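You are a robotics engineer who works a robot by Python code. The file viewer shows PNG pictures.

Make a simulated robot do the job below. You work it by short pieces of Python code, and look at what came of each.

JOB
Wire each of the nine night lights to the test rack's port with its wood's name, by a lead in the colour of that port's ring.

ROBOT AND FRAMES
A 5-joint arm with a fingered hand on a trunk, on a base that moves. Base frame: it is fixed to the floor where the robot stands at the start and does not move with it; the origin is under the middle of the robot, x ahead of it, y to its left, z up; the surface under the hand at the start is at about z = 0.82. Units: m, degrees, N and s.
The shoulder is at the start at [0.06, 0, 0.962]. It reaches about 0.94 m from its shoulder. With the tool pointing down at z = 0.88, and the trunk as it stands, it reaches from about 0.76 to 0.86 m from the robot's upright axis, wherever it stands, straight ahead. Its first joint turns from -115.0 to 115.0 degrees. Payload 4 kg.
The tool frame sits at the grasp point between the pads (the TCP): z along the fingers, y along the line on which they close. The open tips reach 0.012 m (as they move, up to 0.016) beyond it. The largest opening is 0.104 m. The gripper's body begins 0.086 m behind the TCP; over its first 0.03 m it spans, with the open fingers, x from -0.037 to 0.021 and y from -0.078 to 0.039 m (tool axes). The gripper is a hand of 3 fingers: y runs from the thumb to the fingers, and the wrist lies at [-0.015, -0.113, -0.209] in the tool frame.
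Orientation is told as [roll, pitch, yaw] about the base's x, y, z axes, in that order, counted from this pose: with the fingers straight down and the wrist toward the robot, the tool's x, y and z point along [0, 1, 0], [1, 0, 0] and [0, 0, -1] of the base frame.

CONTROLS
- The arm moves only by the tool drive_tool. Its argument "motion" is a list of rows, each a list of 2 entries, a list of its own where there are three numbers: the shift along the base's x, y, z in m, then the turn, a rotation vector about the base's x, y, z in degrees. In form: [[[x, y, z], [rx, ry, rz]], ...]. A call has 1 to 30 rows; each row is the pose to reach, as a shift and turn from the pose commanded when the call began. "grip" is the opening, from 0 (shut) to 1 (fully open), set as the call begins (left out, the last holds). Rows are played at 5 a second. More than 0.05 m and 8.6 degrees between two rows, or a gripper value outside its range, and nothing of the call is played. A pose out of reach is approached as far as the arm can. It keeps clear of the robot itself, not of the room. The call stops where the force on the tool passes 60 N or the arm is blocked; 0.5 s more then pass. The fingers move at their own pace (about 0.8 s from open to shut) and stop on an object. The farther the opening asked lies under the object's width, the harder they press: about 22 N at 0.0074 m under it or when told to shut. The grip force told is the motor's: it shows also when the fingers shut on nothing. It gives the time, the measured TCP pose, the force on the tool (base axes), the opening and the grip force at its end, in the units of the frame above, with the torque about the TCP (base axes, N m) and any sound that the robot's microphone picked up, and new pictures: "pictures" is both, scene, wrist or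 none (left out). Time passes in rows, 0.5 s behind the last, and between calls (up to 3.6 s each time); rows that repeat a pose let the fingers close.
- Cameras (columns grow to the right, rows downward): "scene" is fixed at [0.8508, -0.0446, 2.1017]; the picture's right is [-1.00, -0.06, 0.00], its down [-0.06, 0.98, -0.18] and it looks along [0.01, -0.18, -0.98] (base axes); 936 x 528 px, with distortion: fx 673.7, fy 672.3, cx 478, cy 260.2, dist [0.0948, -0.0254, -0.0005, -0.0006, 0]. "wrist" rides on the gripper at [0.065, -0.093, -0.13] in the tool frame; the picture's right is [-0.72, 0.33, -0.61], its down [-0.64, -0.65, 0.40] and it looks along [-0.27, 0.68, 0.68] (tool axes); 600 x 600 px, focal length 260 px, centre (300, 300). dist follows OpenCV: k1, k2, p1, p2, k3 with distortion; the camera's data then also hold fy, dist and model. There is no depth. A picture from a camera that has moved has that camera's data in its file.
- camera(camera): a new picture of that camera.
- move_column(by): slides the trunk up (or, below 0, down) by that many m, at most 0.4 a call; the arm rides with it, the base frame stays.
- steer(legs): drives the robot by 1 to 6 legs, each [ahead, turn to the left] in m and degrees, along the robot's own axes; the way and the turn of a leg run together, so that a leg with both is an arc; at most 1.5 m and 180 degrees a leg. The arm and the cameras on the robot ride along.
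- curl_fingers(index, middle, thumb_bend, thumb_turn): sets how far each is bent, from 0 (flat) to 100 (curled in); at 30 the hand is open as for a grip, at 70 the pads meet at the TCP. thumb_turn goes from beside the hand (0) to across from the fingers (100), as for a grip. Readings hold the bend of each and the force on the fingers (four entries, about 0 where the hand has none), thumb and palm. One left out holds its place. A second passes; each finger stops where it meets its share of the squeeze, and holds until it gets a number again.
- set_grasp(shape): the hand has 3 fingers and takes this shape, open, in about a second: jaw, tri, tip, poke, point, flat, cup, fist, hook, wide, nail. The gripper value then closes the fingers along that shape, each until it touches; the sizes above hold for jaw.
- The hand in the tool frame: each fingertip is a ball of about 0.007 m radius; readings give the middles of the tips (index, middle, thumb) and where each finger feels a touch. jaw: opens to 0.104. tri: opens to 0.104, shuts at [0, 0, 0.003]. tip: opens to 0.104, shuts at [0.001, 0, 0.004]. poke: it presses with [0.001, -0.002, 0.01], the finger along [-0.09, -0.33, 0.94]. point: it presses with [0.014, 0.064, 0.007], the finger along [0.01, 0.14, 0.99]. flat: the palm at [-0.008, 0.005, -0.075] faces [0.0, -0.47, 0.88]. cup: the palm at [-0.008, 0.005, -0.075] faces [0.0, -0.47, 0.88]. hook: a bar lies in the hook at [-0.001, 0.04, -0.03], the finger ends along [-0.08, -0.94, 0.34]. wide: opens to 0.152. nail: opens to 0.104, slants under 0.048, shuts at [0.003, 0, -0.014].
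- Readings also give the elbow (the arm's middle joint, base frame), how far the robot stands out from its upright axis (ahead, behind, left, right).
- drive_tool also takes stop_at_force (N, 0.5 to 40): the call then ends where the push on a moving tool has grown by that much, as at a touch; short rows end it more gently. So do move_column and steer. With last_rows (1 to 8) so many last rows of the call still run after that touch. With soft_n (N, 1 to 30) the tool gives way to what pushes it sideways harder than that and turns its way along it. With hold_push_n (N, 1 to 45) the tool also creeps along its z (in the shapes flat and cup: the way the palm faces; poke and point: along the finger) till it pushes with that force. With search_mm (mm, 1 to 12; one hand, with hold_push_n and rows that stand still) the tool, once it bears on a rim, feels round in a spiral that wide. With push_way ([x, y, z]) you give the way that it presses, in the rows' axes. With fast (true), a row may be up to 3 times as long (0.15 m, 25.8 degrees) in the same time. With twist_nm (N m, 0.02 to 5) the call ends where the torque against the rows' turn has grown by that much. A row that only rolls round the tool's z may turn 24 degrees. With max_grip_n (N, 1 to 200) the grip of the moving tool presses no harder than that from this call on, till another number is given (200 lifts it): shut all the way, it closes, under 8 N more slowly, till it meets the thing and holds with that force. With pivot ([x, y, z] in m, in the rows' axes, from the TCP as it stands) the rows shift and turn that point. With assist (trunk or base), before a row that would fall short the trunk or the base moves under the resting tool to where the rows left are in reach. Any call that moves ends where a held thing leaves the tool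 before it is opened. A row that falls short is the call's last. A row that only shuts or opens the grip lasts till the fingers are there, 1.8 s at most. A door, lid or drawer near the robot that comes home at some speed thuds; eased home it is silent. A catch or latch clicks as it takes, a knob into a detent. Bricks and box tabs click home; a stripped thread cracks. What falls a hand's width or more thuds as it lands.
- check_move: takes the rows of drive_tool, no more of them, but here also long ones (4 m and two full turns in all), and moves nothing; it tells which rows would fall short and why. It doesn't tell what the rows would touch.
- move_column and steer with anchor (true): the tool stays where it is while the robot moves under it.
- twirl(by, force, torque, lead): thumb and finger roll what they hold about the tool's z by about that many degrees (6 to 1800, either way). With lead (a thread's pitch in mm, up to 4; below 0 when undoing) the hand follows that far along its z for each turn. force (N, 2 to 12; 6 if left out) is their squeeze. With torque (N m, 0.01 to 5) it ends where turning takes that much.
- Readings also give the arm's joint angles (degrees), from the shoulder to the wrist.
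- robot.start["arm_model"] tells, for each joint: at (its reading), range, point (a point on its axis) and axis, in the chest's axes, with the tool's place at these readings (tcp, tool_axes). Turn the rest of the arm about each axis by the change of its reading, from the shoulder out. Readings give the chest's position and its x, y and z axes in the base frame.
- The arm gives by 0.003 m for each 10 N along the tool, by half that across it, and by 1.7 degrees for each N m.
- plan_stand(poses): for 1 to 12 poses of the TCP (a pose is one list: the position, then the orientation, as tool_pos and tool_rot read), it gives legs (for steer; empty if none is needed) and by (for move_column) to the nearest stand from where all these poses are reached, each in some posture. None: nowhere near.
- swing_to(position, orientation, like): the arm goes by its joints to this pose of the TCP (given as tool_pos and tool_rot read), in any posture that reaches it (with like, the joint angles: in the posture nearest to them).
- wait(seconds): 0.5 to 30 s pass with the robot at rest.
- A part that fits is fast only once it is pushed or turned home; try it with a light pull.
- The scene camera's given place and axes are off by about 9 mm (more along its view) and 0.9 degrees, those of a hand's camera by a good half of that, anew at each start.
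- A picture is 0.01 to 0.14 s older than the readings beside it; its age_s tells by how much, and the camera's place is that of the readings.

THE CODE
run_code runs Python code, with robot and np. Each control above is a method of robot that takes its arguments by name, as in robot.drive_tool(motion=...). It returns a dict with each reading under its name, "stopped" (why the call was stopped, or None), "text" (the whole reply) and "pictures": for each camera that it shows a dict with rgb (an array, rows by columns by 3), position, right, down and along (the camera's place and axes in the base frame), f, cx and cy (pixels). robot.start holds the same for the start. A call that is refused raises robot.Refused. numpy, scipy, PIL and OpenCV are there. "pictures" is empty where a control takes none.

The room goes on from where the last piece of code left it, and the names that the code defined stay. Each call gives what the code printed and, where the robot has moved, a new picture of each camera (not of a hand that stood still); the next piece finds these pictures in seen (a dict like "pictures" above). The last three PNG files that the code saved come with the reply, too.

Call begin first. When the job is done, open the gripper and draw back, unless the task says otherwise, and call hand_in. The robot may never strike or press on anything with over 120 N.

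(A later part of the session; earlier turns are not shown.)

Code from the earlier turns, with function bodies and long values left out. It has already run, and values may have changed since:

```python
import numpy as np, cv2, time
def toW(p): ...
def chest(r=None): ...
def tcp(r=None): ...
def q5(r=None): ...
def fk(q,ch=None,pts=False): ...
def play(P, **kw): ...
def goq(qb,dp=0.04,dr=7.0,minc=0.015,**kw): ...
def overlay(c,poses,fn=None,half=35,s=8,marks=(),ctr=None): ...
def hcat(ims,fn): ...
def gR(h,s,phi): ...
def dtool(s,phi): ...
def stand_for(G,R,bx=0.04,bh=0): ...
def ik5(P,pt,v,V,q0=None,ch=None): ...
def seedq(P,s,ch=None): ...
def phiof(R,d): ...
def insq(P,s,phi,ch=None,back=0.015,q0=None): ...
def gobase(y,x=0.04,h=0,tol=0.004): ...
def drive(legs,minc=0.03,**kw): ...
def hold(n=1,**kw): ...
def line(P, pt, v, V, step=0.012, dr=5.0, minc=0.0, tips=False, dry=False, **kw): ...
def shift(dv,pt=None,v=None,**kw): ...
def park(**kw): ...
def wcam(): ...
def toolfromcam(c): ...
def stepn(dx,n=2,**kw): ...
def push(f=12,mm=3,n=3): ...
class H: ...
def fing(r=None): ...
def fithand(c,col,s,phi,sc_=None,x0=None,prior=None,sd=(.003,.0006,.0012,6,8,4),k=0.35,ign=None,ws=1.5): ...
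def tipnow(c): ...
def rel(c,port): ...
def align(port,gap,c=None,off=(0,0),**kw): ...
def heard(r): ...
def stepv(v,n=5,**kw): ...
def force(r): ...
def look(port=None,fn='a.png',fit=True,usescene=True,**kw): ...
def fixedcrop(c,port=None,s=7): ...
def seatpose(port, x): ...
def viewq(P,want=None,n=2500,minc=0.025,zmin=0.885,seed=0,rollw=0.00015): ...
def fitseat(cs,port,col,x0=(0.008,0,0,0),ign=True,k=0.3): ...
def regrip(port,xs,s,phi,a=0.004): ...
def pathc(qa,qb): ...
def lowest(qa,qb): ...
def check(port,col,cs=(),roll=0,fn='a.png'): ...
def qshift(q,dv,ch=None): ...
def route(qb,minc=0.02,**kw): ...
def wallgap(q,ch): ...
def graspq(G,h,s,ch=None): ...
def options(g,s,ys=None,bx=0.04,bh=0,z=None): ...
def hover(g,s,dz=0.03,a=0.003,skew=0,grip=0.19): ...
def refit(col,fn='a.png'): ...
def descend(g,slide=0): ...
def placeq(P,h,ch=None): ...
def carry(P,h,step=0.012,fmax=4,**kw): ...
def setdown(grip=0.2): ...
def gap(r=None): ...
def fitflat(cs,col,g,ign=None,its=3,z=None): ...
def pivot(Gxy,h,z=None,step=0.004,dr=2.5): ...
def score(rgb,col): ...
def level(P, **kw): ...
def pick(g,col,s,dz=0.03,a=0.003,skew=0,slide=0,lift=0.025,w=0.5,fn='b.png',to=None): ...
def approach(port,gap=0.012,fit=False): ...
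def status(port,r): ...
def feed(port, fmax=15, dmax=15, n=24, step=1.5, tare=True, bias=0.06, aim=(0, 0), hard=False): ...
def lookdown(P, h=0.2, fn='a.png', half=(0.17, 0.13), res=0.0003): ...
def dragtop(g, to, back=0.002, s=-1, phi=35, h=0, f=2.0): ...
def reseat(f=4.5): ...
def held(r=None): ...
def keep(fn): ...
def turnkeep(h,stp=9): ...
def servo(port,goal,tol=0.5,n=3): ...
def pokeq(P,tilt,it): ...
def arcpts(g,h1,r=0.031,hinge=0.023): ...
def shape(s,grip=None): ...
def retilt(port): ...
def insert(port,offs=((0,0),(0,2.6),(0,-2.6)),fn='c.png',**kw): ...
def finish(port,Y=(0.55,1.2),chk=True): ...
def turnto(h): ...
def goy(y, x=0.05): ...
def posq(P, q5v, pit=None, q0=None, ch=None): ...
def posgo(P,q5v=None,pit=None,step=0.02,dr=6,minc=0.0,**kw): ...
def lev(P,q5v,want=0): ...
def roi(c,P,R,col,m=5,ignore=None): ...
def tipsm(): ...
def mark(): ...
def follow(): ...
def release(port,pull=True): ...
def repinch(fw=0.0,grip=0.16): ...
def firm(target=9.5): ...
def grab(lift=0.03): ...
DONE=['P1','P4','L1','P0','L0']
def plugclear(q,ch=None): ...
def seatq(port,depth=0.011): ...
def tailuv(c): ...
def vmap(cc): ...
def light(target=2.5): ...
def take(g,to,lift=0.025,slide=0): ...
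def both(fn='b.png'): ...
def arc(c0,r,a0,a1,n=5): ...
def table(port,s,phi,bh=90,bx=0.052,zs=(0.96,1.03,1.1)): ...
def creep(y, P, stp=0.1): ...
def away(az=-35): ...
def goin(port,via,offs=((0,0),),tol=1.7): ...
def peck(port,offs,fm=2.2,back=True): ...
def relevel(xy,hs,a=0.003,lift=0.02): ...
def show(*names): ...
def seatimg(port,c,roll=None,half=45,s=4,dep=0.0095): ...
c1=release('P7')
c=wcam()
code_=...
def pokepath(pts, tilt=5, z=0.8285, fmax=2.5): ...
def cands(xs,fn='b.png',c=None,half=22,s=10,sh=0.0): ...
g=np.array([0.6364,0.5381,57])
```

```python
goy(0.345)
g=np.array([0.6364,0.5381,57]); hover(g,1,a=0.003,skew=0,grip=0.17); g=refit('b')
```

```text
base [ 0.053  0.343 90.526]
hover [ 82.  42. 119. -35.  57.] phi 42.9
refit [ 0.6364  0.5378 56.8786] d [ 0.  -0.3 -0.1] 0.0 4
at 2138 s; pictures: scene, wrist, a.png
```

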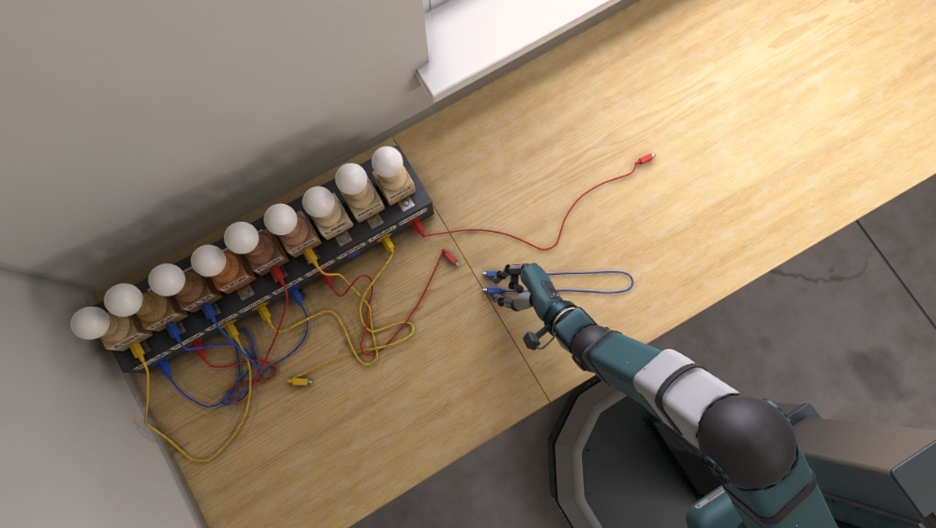

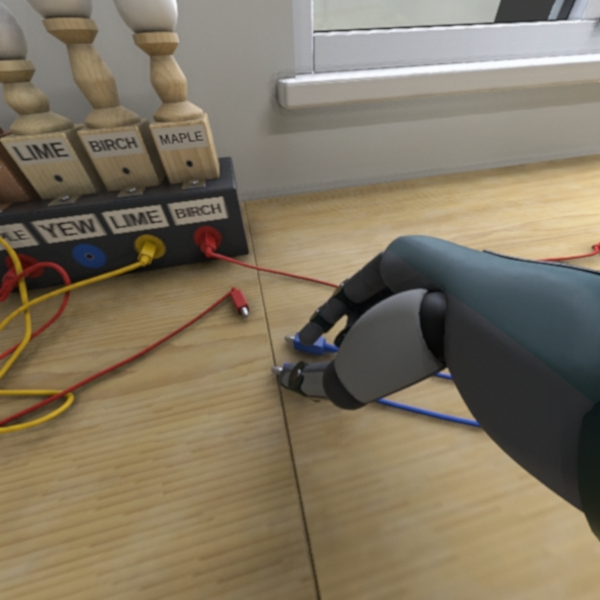

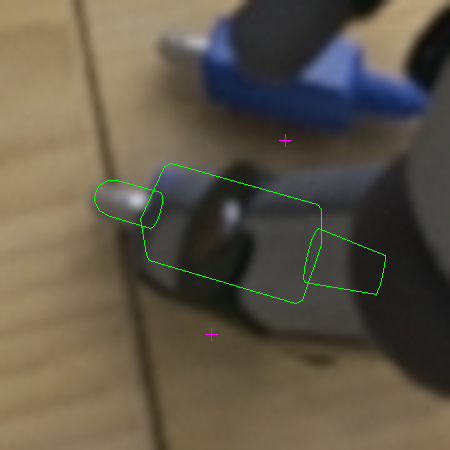

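```python
g=np.array([0.6364,0.5379,57]); H.col='b'
ok=take(g,[],lift=0.03); print(ok,H.phi,H.x)
```

```text
down k 3 err along,left,up [ 0.1 -0.7  1.8] [0.0, 0.1, 0.0, 0.1, 1.5, 0.0]
  w 0.0071 g 10.1 ff 9.5 9.6 tips [0.0008, 0.0102, 0.0039] [0.0011, -0.0106, 0.0029] touch [[0.0008, 0.0068, 0.0048], None, [0.0003, -0.0061, 0.0025]] F [-0.5 -0.2  0.3]
nominal a,l,u [ 2.9  0.  -3.5] r,p,y [0. 0. 0.] | fit a,l,u [1.5 1.1 1.3] r,p,y [29.5 12.1  9. ] 0.219
True 42.51021506386181 [ 0.0029  0.     -0.0035  0.      0.      0.    ]
at 2148 s; pictures: scene, wrist, b.png
```

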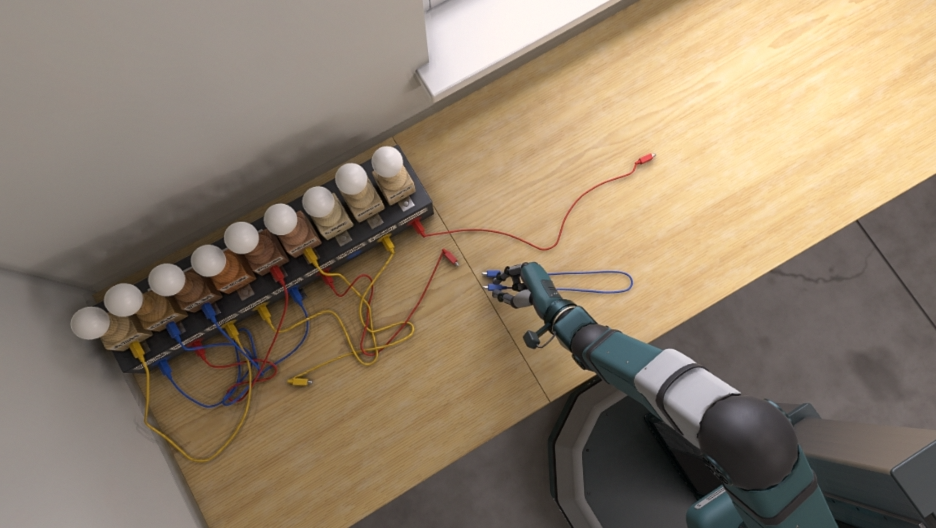

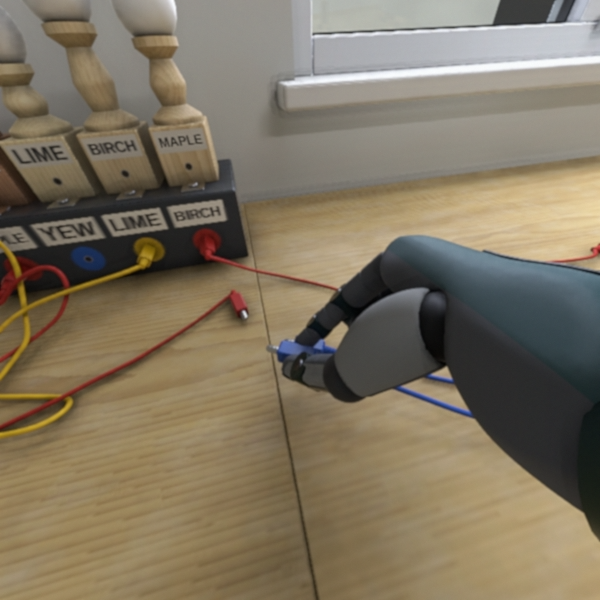

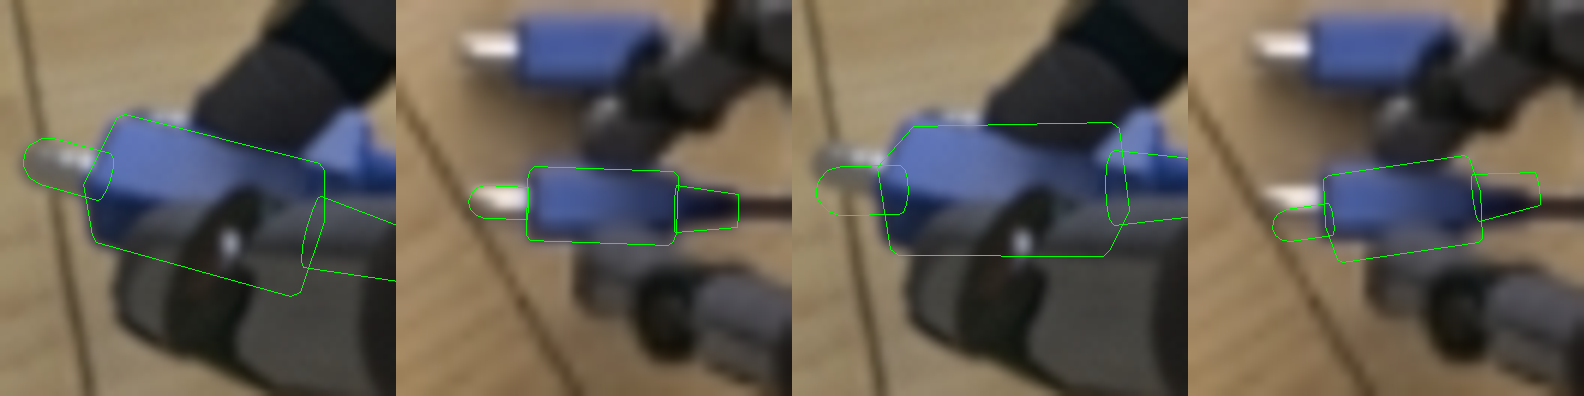

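```python
posgo([0.665,0.58,0.885],step=0.01)
creep(0.805,[0.69,0.63,0.895],stp=0.095)
posgo([0.74,0.70,0.925],step=0.01)
posgo([0.765,0.755,0.95],step=0.008)
carry([0.765,0.705,0.925],5,step=0.008)
both('b.png'); L=survey('a.png',Y=(0.3,1.0),res=0.0006)
```

```text
at [0.665 0.581 0.883] heading 61 pitch -0 roll 0 F [-0.  -0.2  0.7] True
at [0.689 0.585 0.895] heading 61 pitch -0 roll 0 F [ 0.1 -0.6 -0.4] True
at [0.69  0.584 0.896] heading 52 pitch -0 roll 0 F [-0.3 -0.5 -0.8] True
at [0.691 0.583 0.893] heading 44 pitch -0 roll 0 F [-0.6 -0.7 -0.4] True
at [0.688 0.583 0.894] heading 36 pitch -0 roll 0 F [-1.   0.5 -0.5] True
at [0.689 0.584 0.894] heading 28 pitch 0 roll 1 F [ 0.1  0.2 -0.8] True
base [ 0.048  0.805 90.381] True
at [0.742 0.699 0.925] heading 31 pitch -0 roll 1 F [-1.   0.2 -0.1] True
at [0.766 0.756 0.951] heading 36 pitch -0 roll 1 F [-0.4 -0.9 -0.5] True
carried F [-0.6  0.8 -0.4] w 0.0038 
nominal a,l,u [ 2.9  0.  -3.5] r,p,y [0. 0. 0.] | fit a,l,u [ 4.1 -1.7 -4.5] r,p,y [-3.9 11.8 -0.5] 0.107
0 r 0.7337 0.5763 -166 0.81 | 1 r 0.8153 0.7968 4 0.77 | 2 r 0.8200 0.5996 7 0.66 | 3 y 0.6796 0.9356 61 0.78 | 4 y 0.8191 0.9257 -1 0.75 | 5 y 0.8196 0.6631 -11 0.68 | 6 y 0.8230 0.9901 0 0.65 | 7 b 0.7153 0.5379 46 0.88 | 8 b 0.7886 0.7046 25 0.68 |
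at 2173 s; pictures: scene, wrist, b.png, a.png
```

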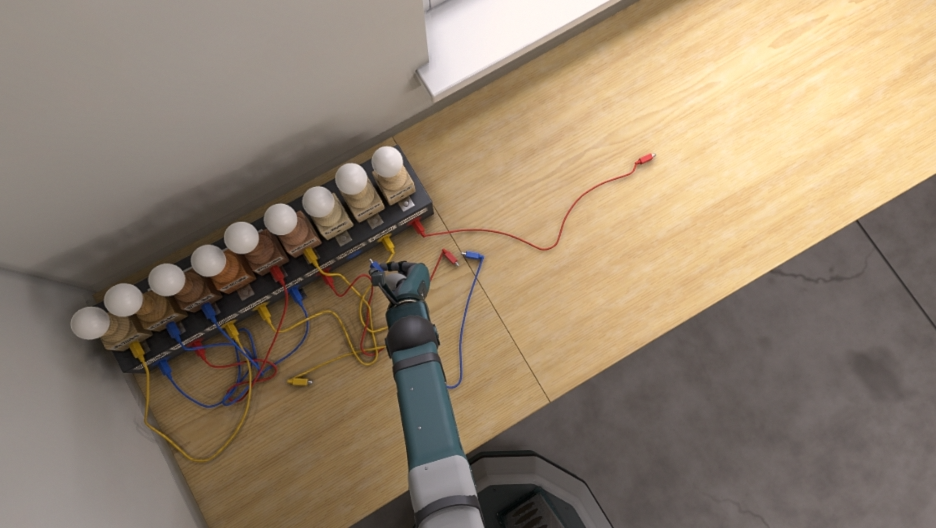

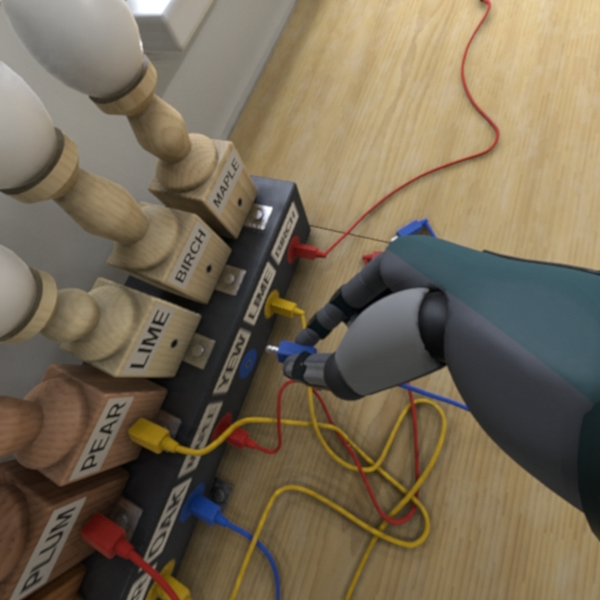

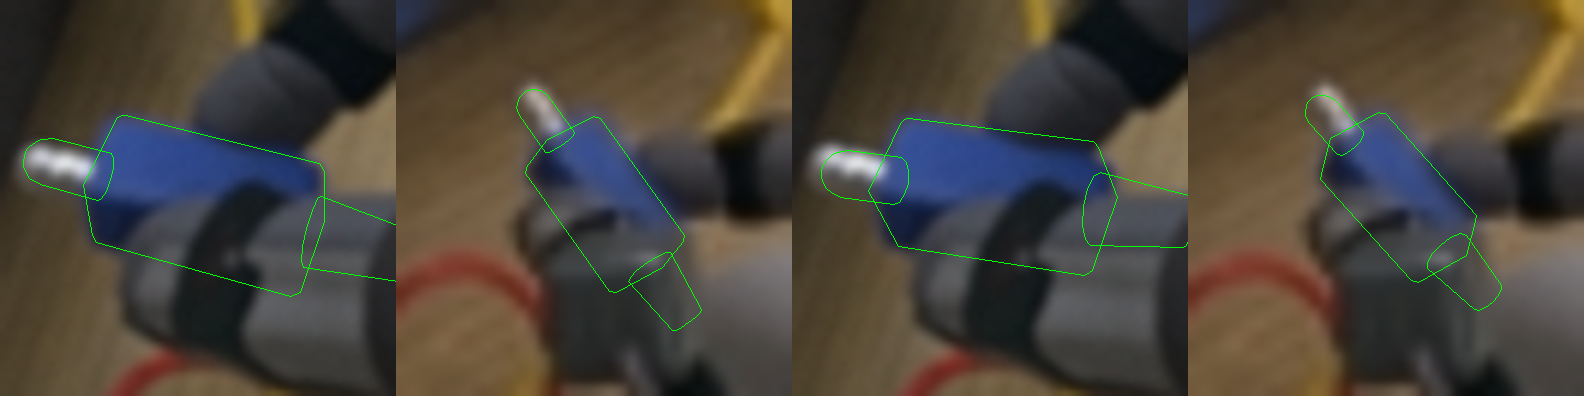

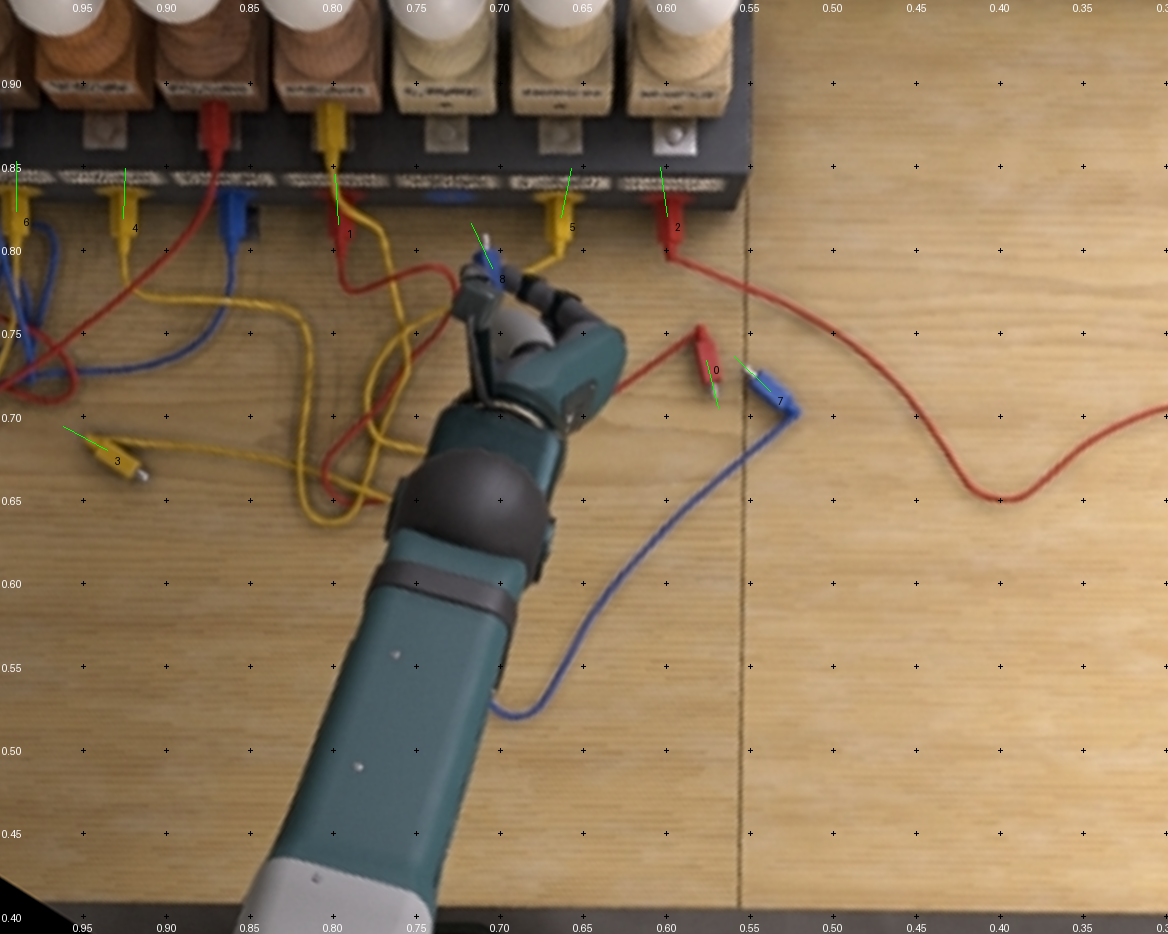

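```python
H.x=H.xp.copy()
print(goin('P6',[([0.785,0.712,0.895],0),([0.793,0.716,0.862],-0.7)]))
```

```text
carried F [-0.2 -0.2  0.5] w 0.0038 
carried F [-0.5  0.7 -0.7] w 0.0034 
at port q [103.4  58.7  72.2  15.8 104.1] roll 38
  w 0.0041 g 9.8 ff 11.2 11.1 tips [0.0016, 0.0115, 0.0044] [0.0015, -0.0111, 0.0023] touch [[0.0005, 0.0064, 0.0039], None, [0.0013, -0.0058, 0.0026]] F [ 0.7 -0.5  0.5]
tail moved [-0.6  1.3]
tip [-11.5   0.2  -0.2] yaw,pitch [ 0.2 -0.2] ['P6', 'L6', 'L7', 'L8']
seat q [103.  62.  65.  19. 105.] True (0.0147, 'rack', 10) (0.0048, 'P7', 9)
[-0.8 -0.5] -0.3(0.5,-0.3) F0.1(-0.4,-0.3) t-1.3,-0.2 | 0.8(-0.6,0.5) F-1.0(-0.1,-0.1) t-1.5,-0.4 | 0.8(-0.5,0.7) F-0.8(-0.2,-0.7) t-1.6,-0.4 | 2.3(-1.2,-0.0) F-2.2(-1.1,-1.1) t-1.7,-0.4 | 2.9(-1.1,-0.3) F-3.3(-2.0,-0.8) t-1.8,-0.5 | 3.8(-0.5,-1.2) F-5.1(-2.4,-0.3) t-1.7,-0.6
4.7(-0.8,-0.4) F-5.2(-2.6,-1.2) | 5.3(-0.5,-0.5) F-6.6(-3.0,-1.2) | 6.0(-0.4,-0.7) F-8.0(-3.7,-1.0) | 7.0(-0.4,-0.1) F-10.2(-3.9,-1.2) | 9.8(0.1,-0.1) F-8.2(-4.6,-1.7) {'heard': 'snap'} | 10.8(0.2,-0.3) F-8.3(-4.6,-1.0) | 11.1(0.2,-0.3) F-10.6(-4.6,-0.4)
  w 0.0029 g 21.9 ff 26.0 22.1 tips [0.0015, 0.0109, 0.0051] [-0.0011, -0.009, 0.0023] touch [[0.0012, 0.0067, 0.0048], None, [-0.0004, -0.0053, 0.0029]] F [-10.6  -4.5  -0.4]
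SNAP
True
at 2197 s; pictures: scene, wrist, a.png, c.png
```

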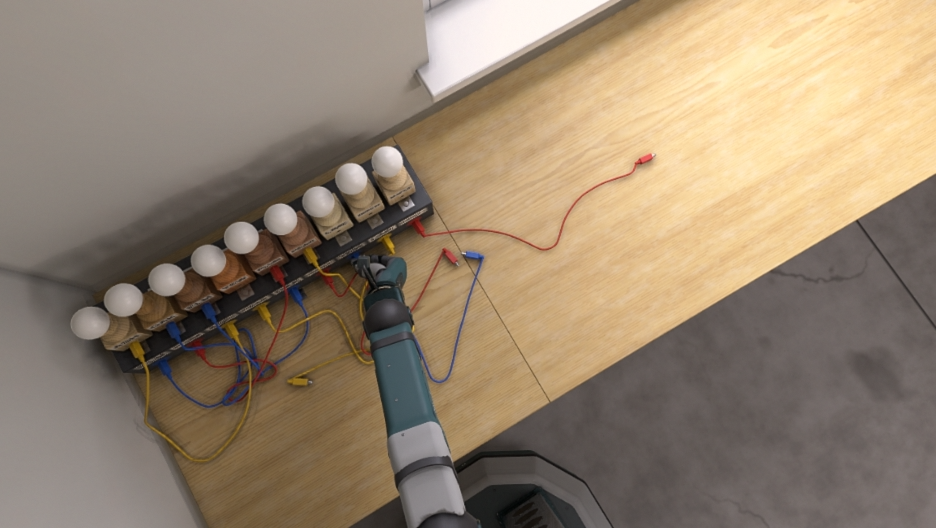

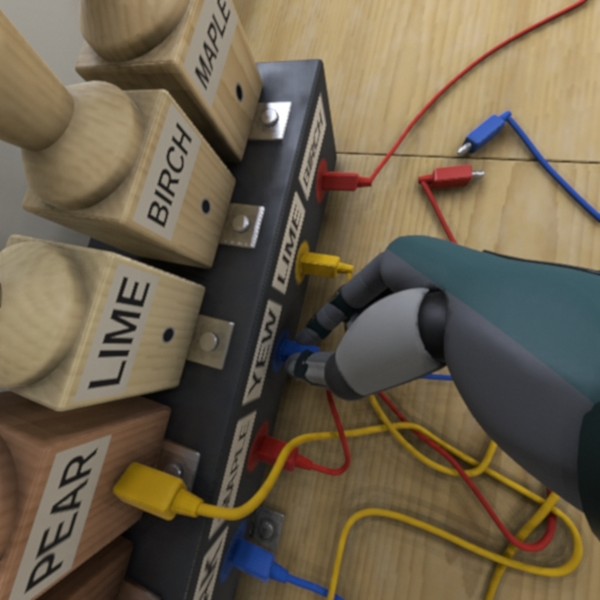

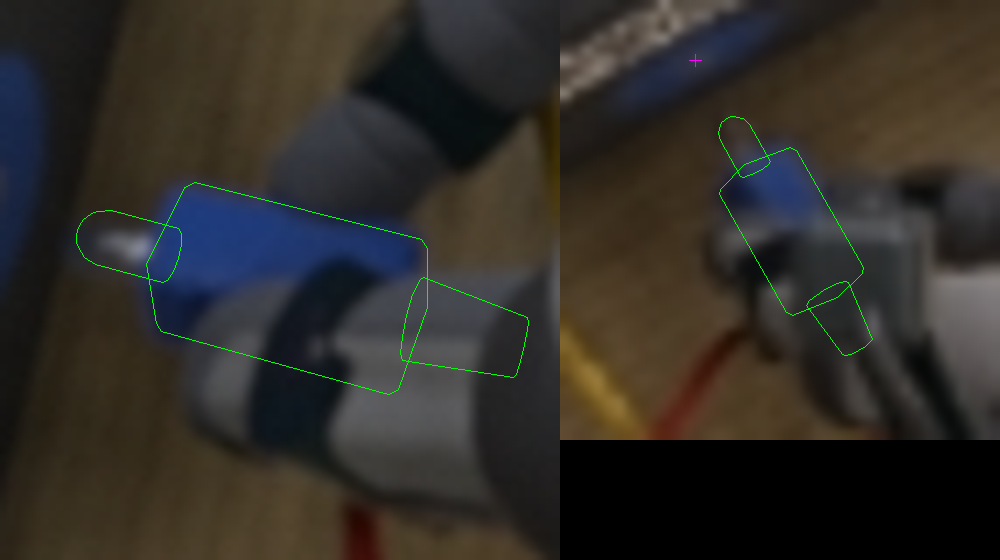

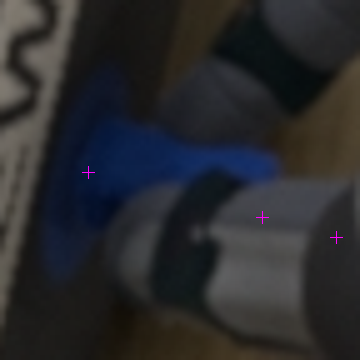

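```python
r=stepv([1.0,-0.7,0],4); print(status('P6',r)[3])
c1=release('P6'); DONE.append('P6')
c2=lookdown([0.80,0.73],h=0.17,fn=None,half=(0.06,0.16))
def seats(c,lst,fn='a.png',px=330):
    ims=[]
    for port,ro in lst:
        P,R=seatpose(port,[0.0095,ro,0,0]); d=np.linalg.norm(P-c['position']); half=int(260*0.024/d)+4; s=max(2,int(round(px/2/half)))
        ims.append(overlay(c,[(P,R)],half=half,s=s))
    hcat(ims,fn)
seats(c2,[('P8',-33),('P7',35),('P6',38),('P5',-31),('L5',-36)])
away(); L=survey('b.png',Y=(0.1,1.0),res=0.0006)
```

```text
11.2(0.1,-0.5) F-12.5(-3.9,1.2)
light pull [ 2.3 -2.6 -0.8] {}
0 r 0.7058 0.1467 -94 0.89 | 1 r 0.7340 0.5754 -168 0.83 | 2 r 0.8152 0.7970 4 0.77 | 3 r 0.8200 0.5996 7 0.67 | 4 y 0.6761 0.9313 -127 0.79 | 5 y 0.8192 0.9257 -2 0.74 | 6 y 0.8198 0.6630 -11 0.68 | 7 y 0.8231 0.9904 1 0.65 | 8 b 0.7151 0.5377 46 0.88 | 9 b 0.8220 0.7294 -4 0.65 |
at 2208 s; pictures: scene, wrist, a.png, b.png
```

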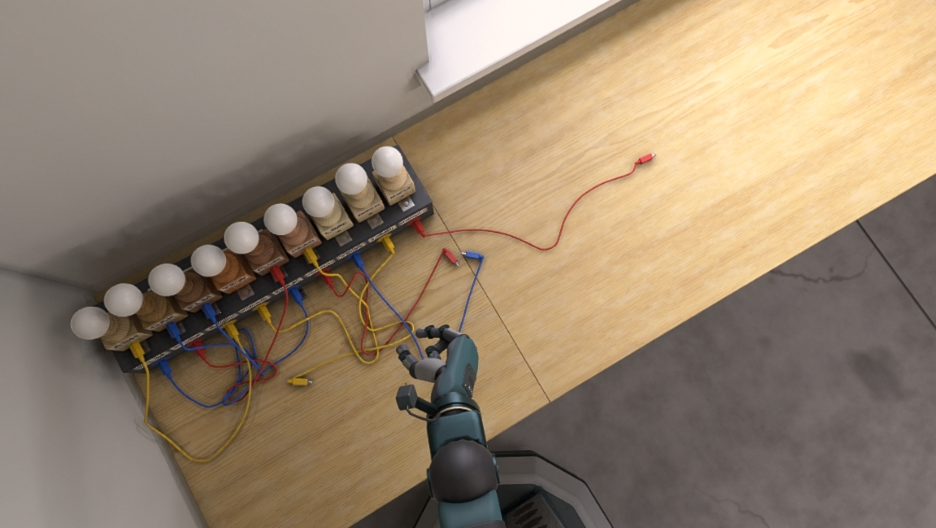

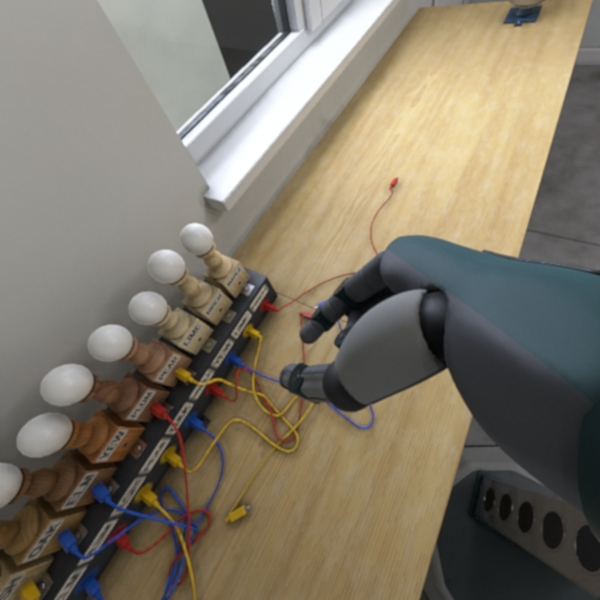

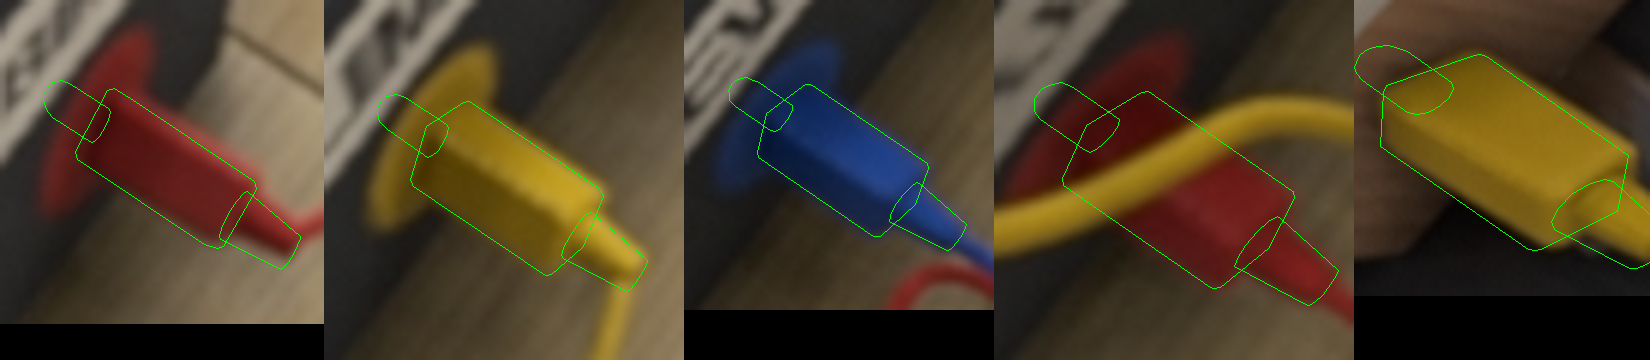

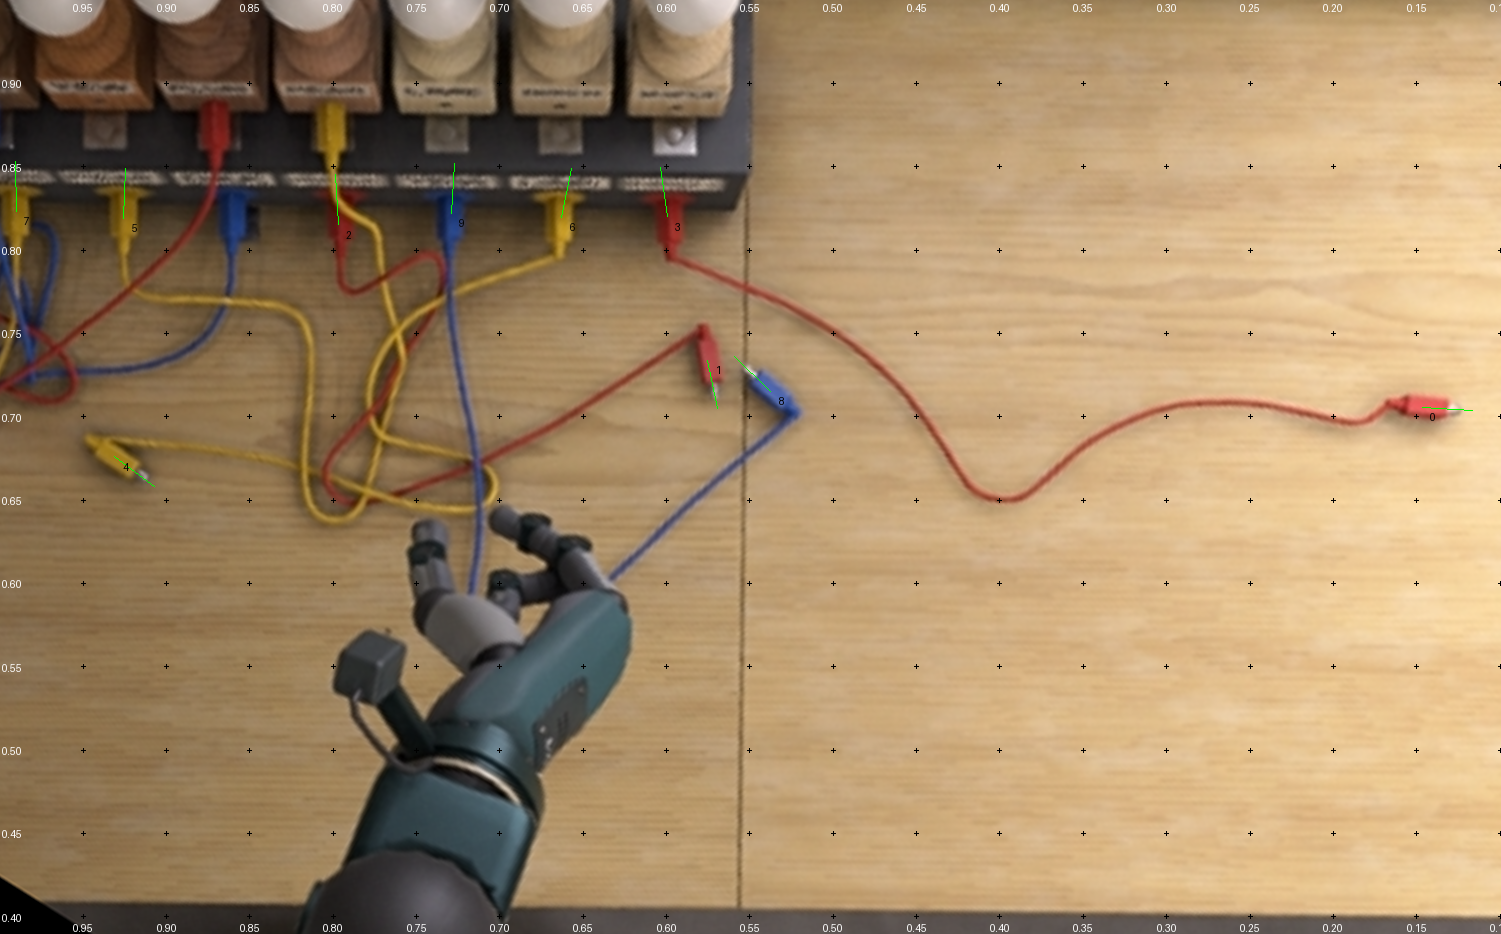

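```python
c1=lookdown([0.67,0.90],h=0.15,fn=None,half=(0.09,0.13))
g,e=fitflat(c1,'y',[0.6761,0.9313,-127]); print(g,e)
top(c1,'a.png',X=(0.56,0.78),Y=(0.68,1.08),res=0.0003,marks=[(g,'B2')])
```

```text
[   0.6759    0.9317 -125.7457] 0.2623387908972232
at 2212 s; pictures: scene, wrist, a.png
```

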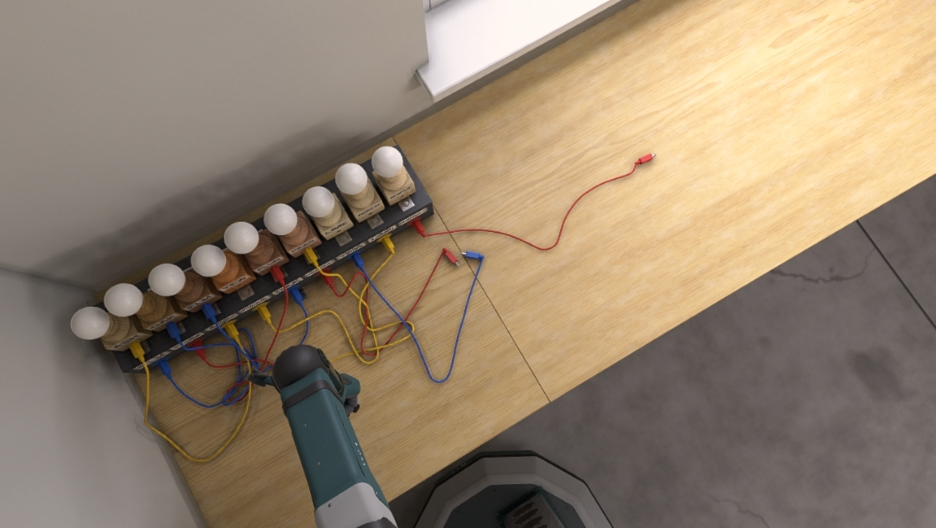

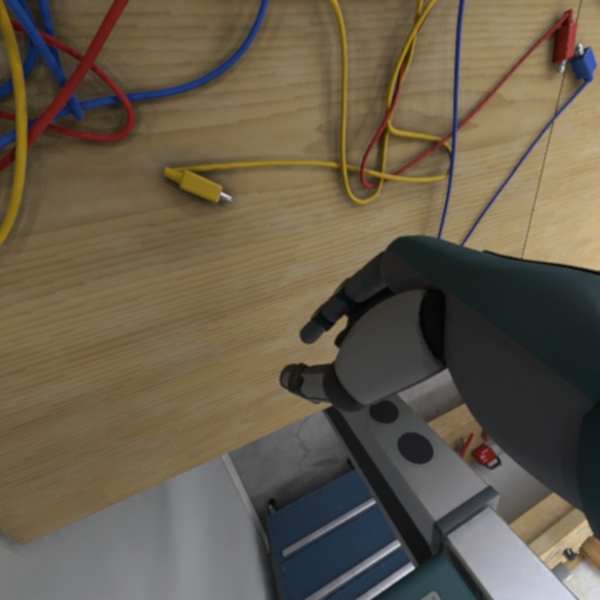

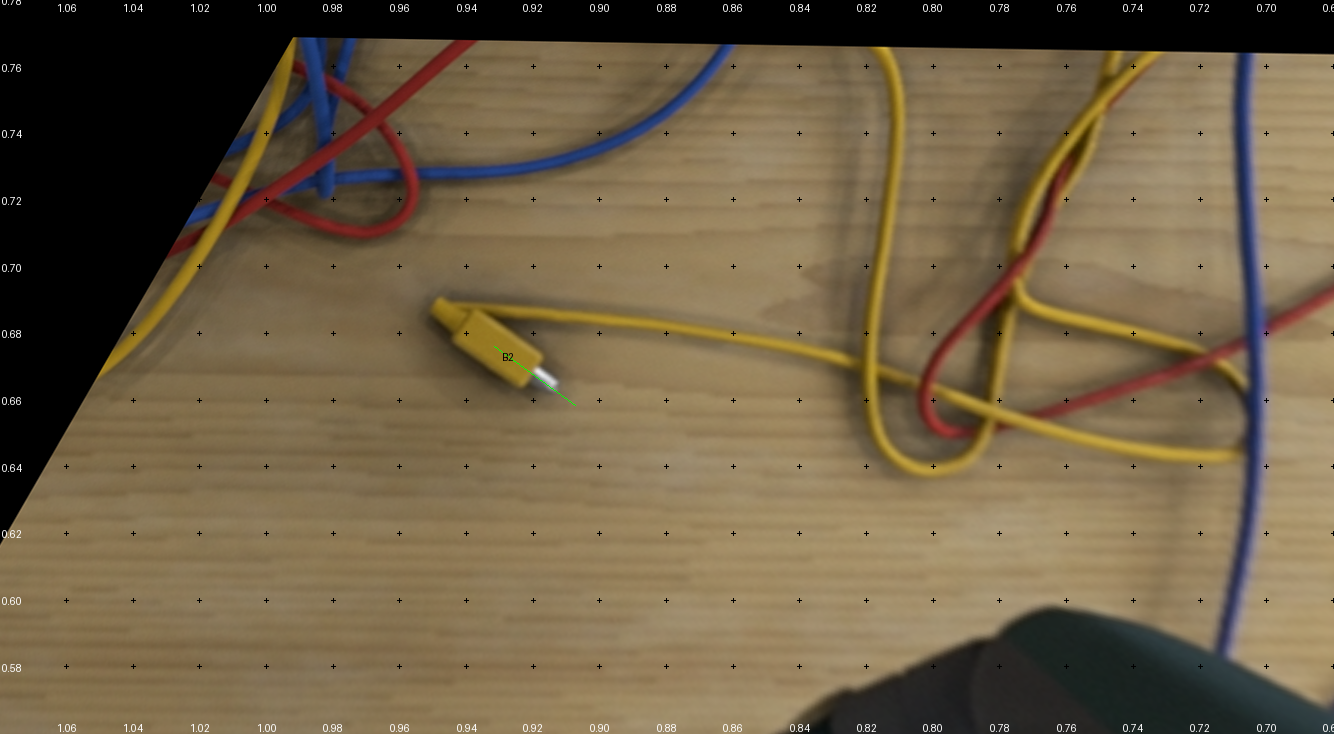

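```python
route([80,20,110,10,0]); shape('point')
Hn=np.array([0.690,0.949]); P_=lambda r,a: Hn+r*np.array([np.cos(np.radians(a)),np.sin(np.radians(a))])
pts=[np.array([0.675,0.907]),P_(0.037,-114),P_(0.033,-130)]+[P_(0.031,a) for a in(-145,-160,-175,-190,-205,-218)]
pokepath(pts,tilt=6)
route([105,10,108,25,0]); L=survey('a.png',Y=(0.6,1.2),res=0.0005)
```

```text
down [ 0.5 -0.9 -1.2] 0.0 None
end 0.1 [-0.4  0.1 -0.6] 
0 r 0.8151 0.7969 4 0.78 | 1 r 0.8096 1.0562 8 0.69 | 2 y 0.6800 0.9662 114 0.86 | 3 y 0.8195 0.9258 -1 0.75 | 4 y 0.8197 0.6631 -11 0.68 | 5 y 0.8232 0.9903 1 0.64 | 6 b 0.8220 0.7293 -4 0.64 |
at 2230 s; pictures: scene, wrist, a.png
```

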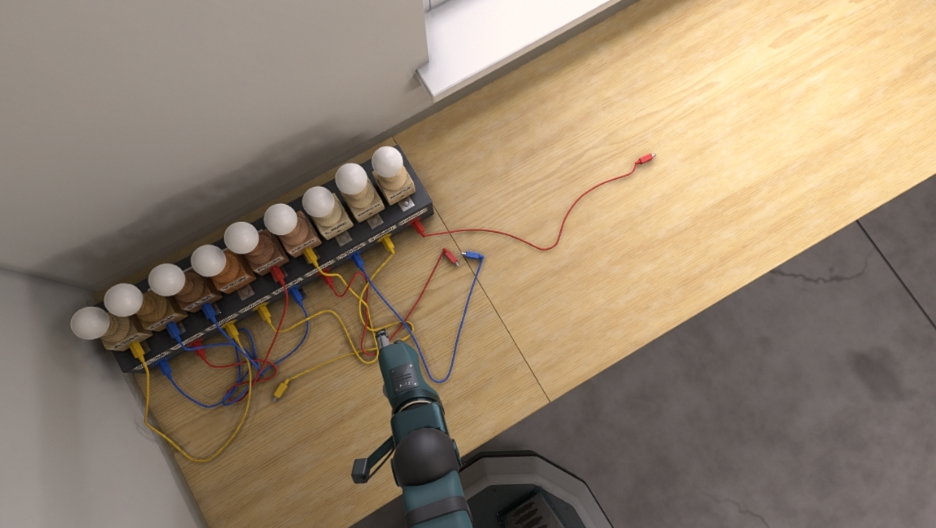

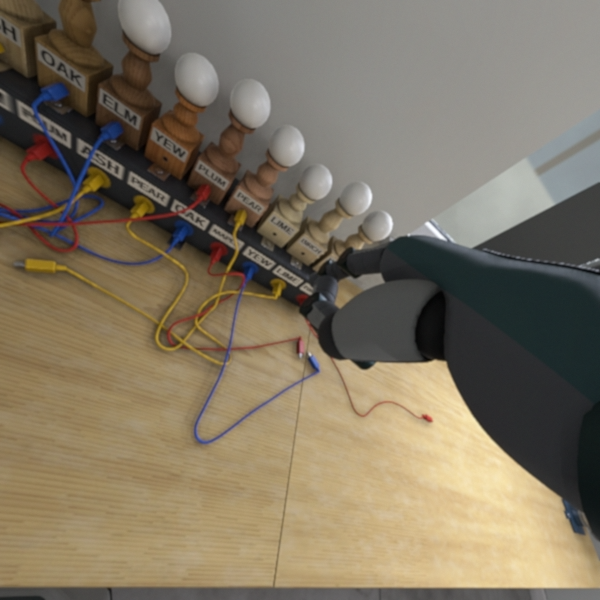

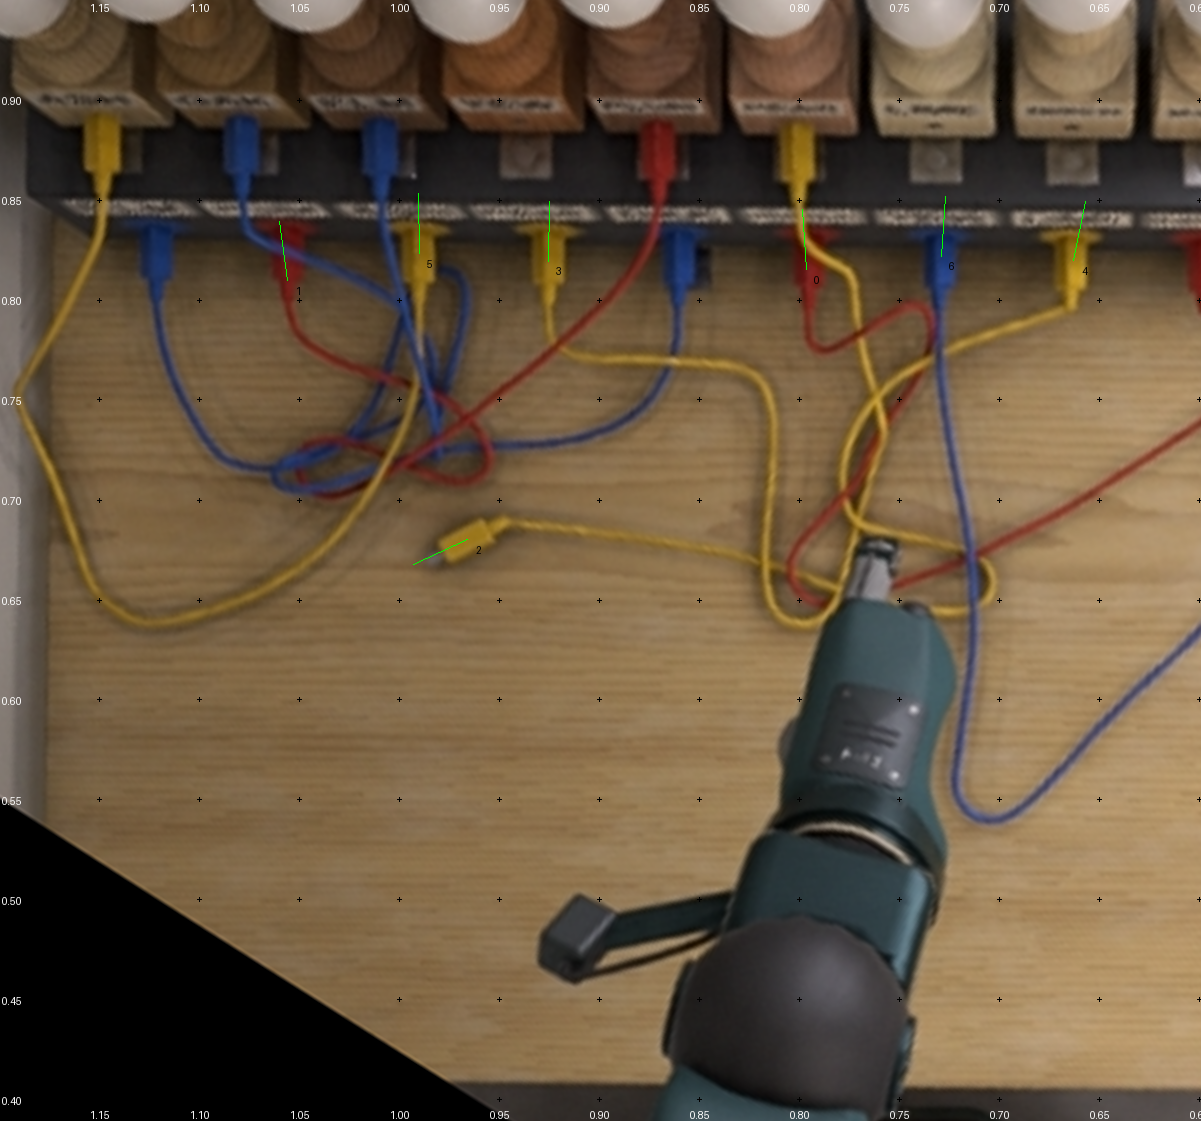

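```python
shape('tip',0.17)
g=np.array([0.6800,0.9662,114.]); options(g,1); hover(g,1,a=0.003,skew=0,grip=0.17); g2=refit('y')
```

```text
None (array([ 82.,  48.,  95.,  -1., -19.]), np.float64(-11.8), (0.0154, 'bench', 10))
hover [ 82.  45.  95.   2. -20.] phi -12.0
refit [  0.6804   0.9659 117.3263] d [ 0.4 -0.3  3.3] 0.237 2
at 2237 s; pictures: scene, wrist, a.png
```

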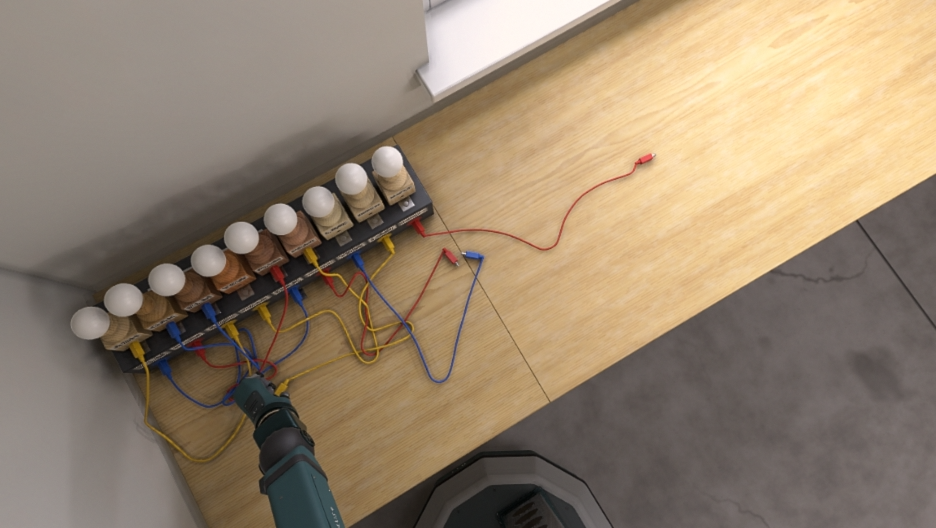

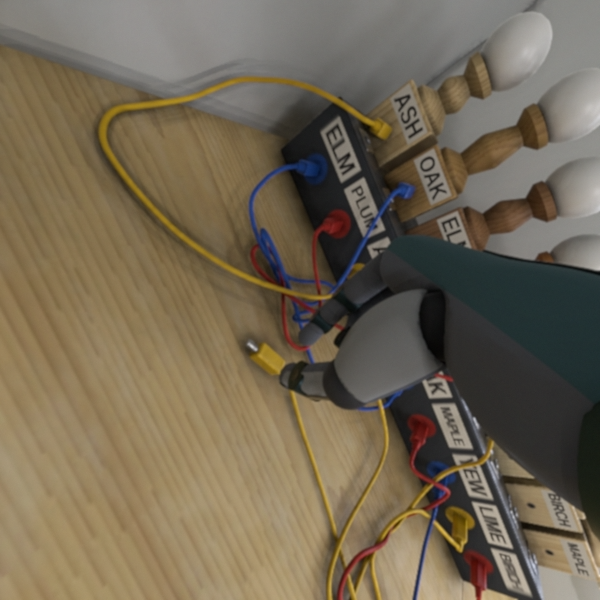

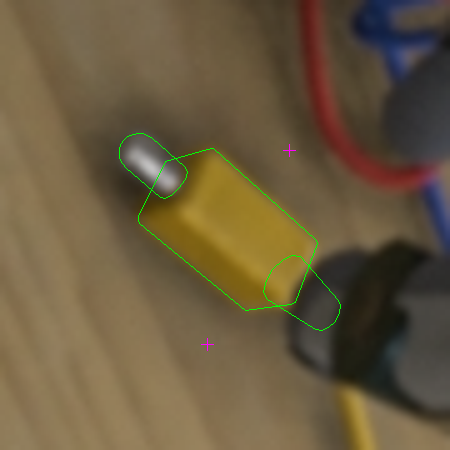

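```python
g=np.array([0.6803,0.966,116.]); H.col='y'
ok=take(g,[],lift=0.012); print(ok,H.phi,H.x)
if ok:
    for P in([0.645,0.985,0.845],[0.61,1.01,0.85],[0.585,1.035,0.855]):
        r=posgo(P,step=0.005,stop_at_force=3)
        if r['stopped']: break
L=survey('a.png',Y=(0.55,1.2),res=0.0006)
```

```text
down k 4 err along,left,up [ 0.2 -0.4  0.7] [0.0, 0.1, 0.0, 0.0, 2.4, 0.1]
  w 0.0069 g 9.0 ff 8.9 8.9 tips [0.0007, 0.0111, 0.0039] [-0.0003, -0.0106, 0.0031] touch [[0.001, 0.0068, 0.004], None, [0.0001, -0.005, 0.0029]] F [-0.1 -0.4  0.6]
nominal a,l,u [ 2.8  0.  -2.4] r,p,y [0. 0. 0.] | fit a,l,u [-0.1 -2.6 -5.2] r,p,y [ -9.9  22.7 -17.8] 0.255
True -13.598285636466505 [ 0.0028  0.     -0.0024  0.      0.      0.    ]
at [0.644 0.983 0.843] heading 119 pitch -0 roll -0 F [ 0.9 -0.1  0.7] True
at [0.61  1.009 0.85 ] heading 122 pitch -1 roll -0 F [-0.5  0.6  0.2] True
at [0.585 1.033 0.854] heading 125 pitch -0 roll -0 F [-0.2 -0.1  0.2] True
0 r 0.7205 0.5948 -99 0.89 | 1 r 0.8155 0.7970 3 0.76 | 2 r 0.8095 1.0561 8 0.69 | 3 r 0.8200 0.5995 7 0.66 | 4 y 0.8191 0.9257 -2 0.75 | 5 y 0.8195 0.6631 -11 0.69 | 6 y 0.5925 1.0332 120 0.66 | 7 y 0.8232 0.9903 0 0.65 | 8 b 0.8219 0.7293 -4 0.67 |
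at 2254 s; pictures: scene, wrist, b.png, a.png
```

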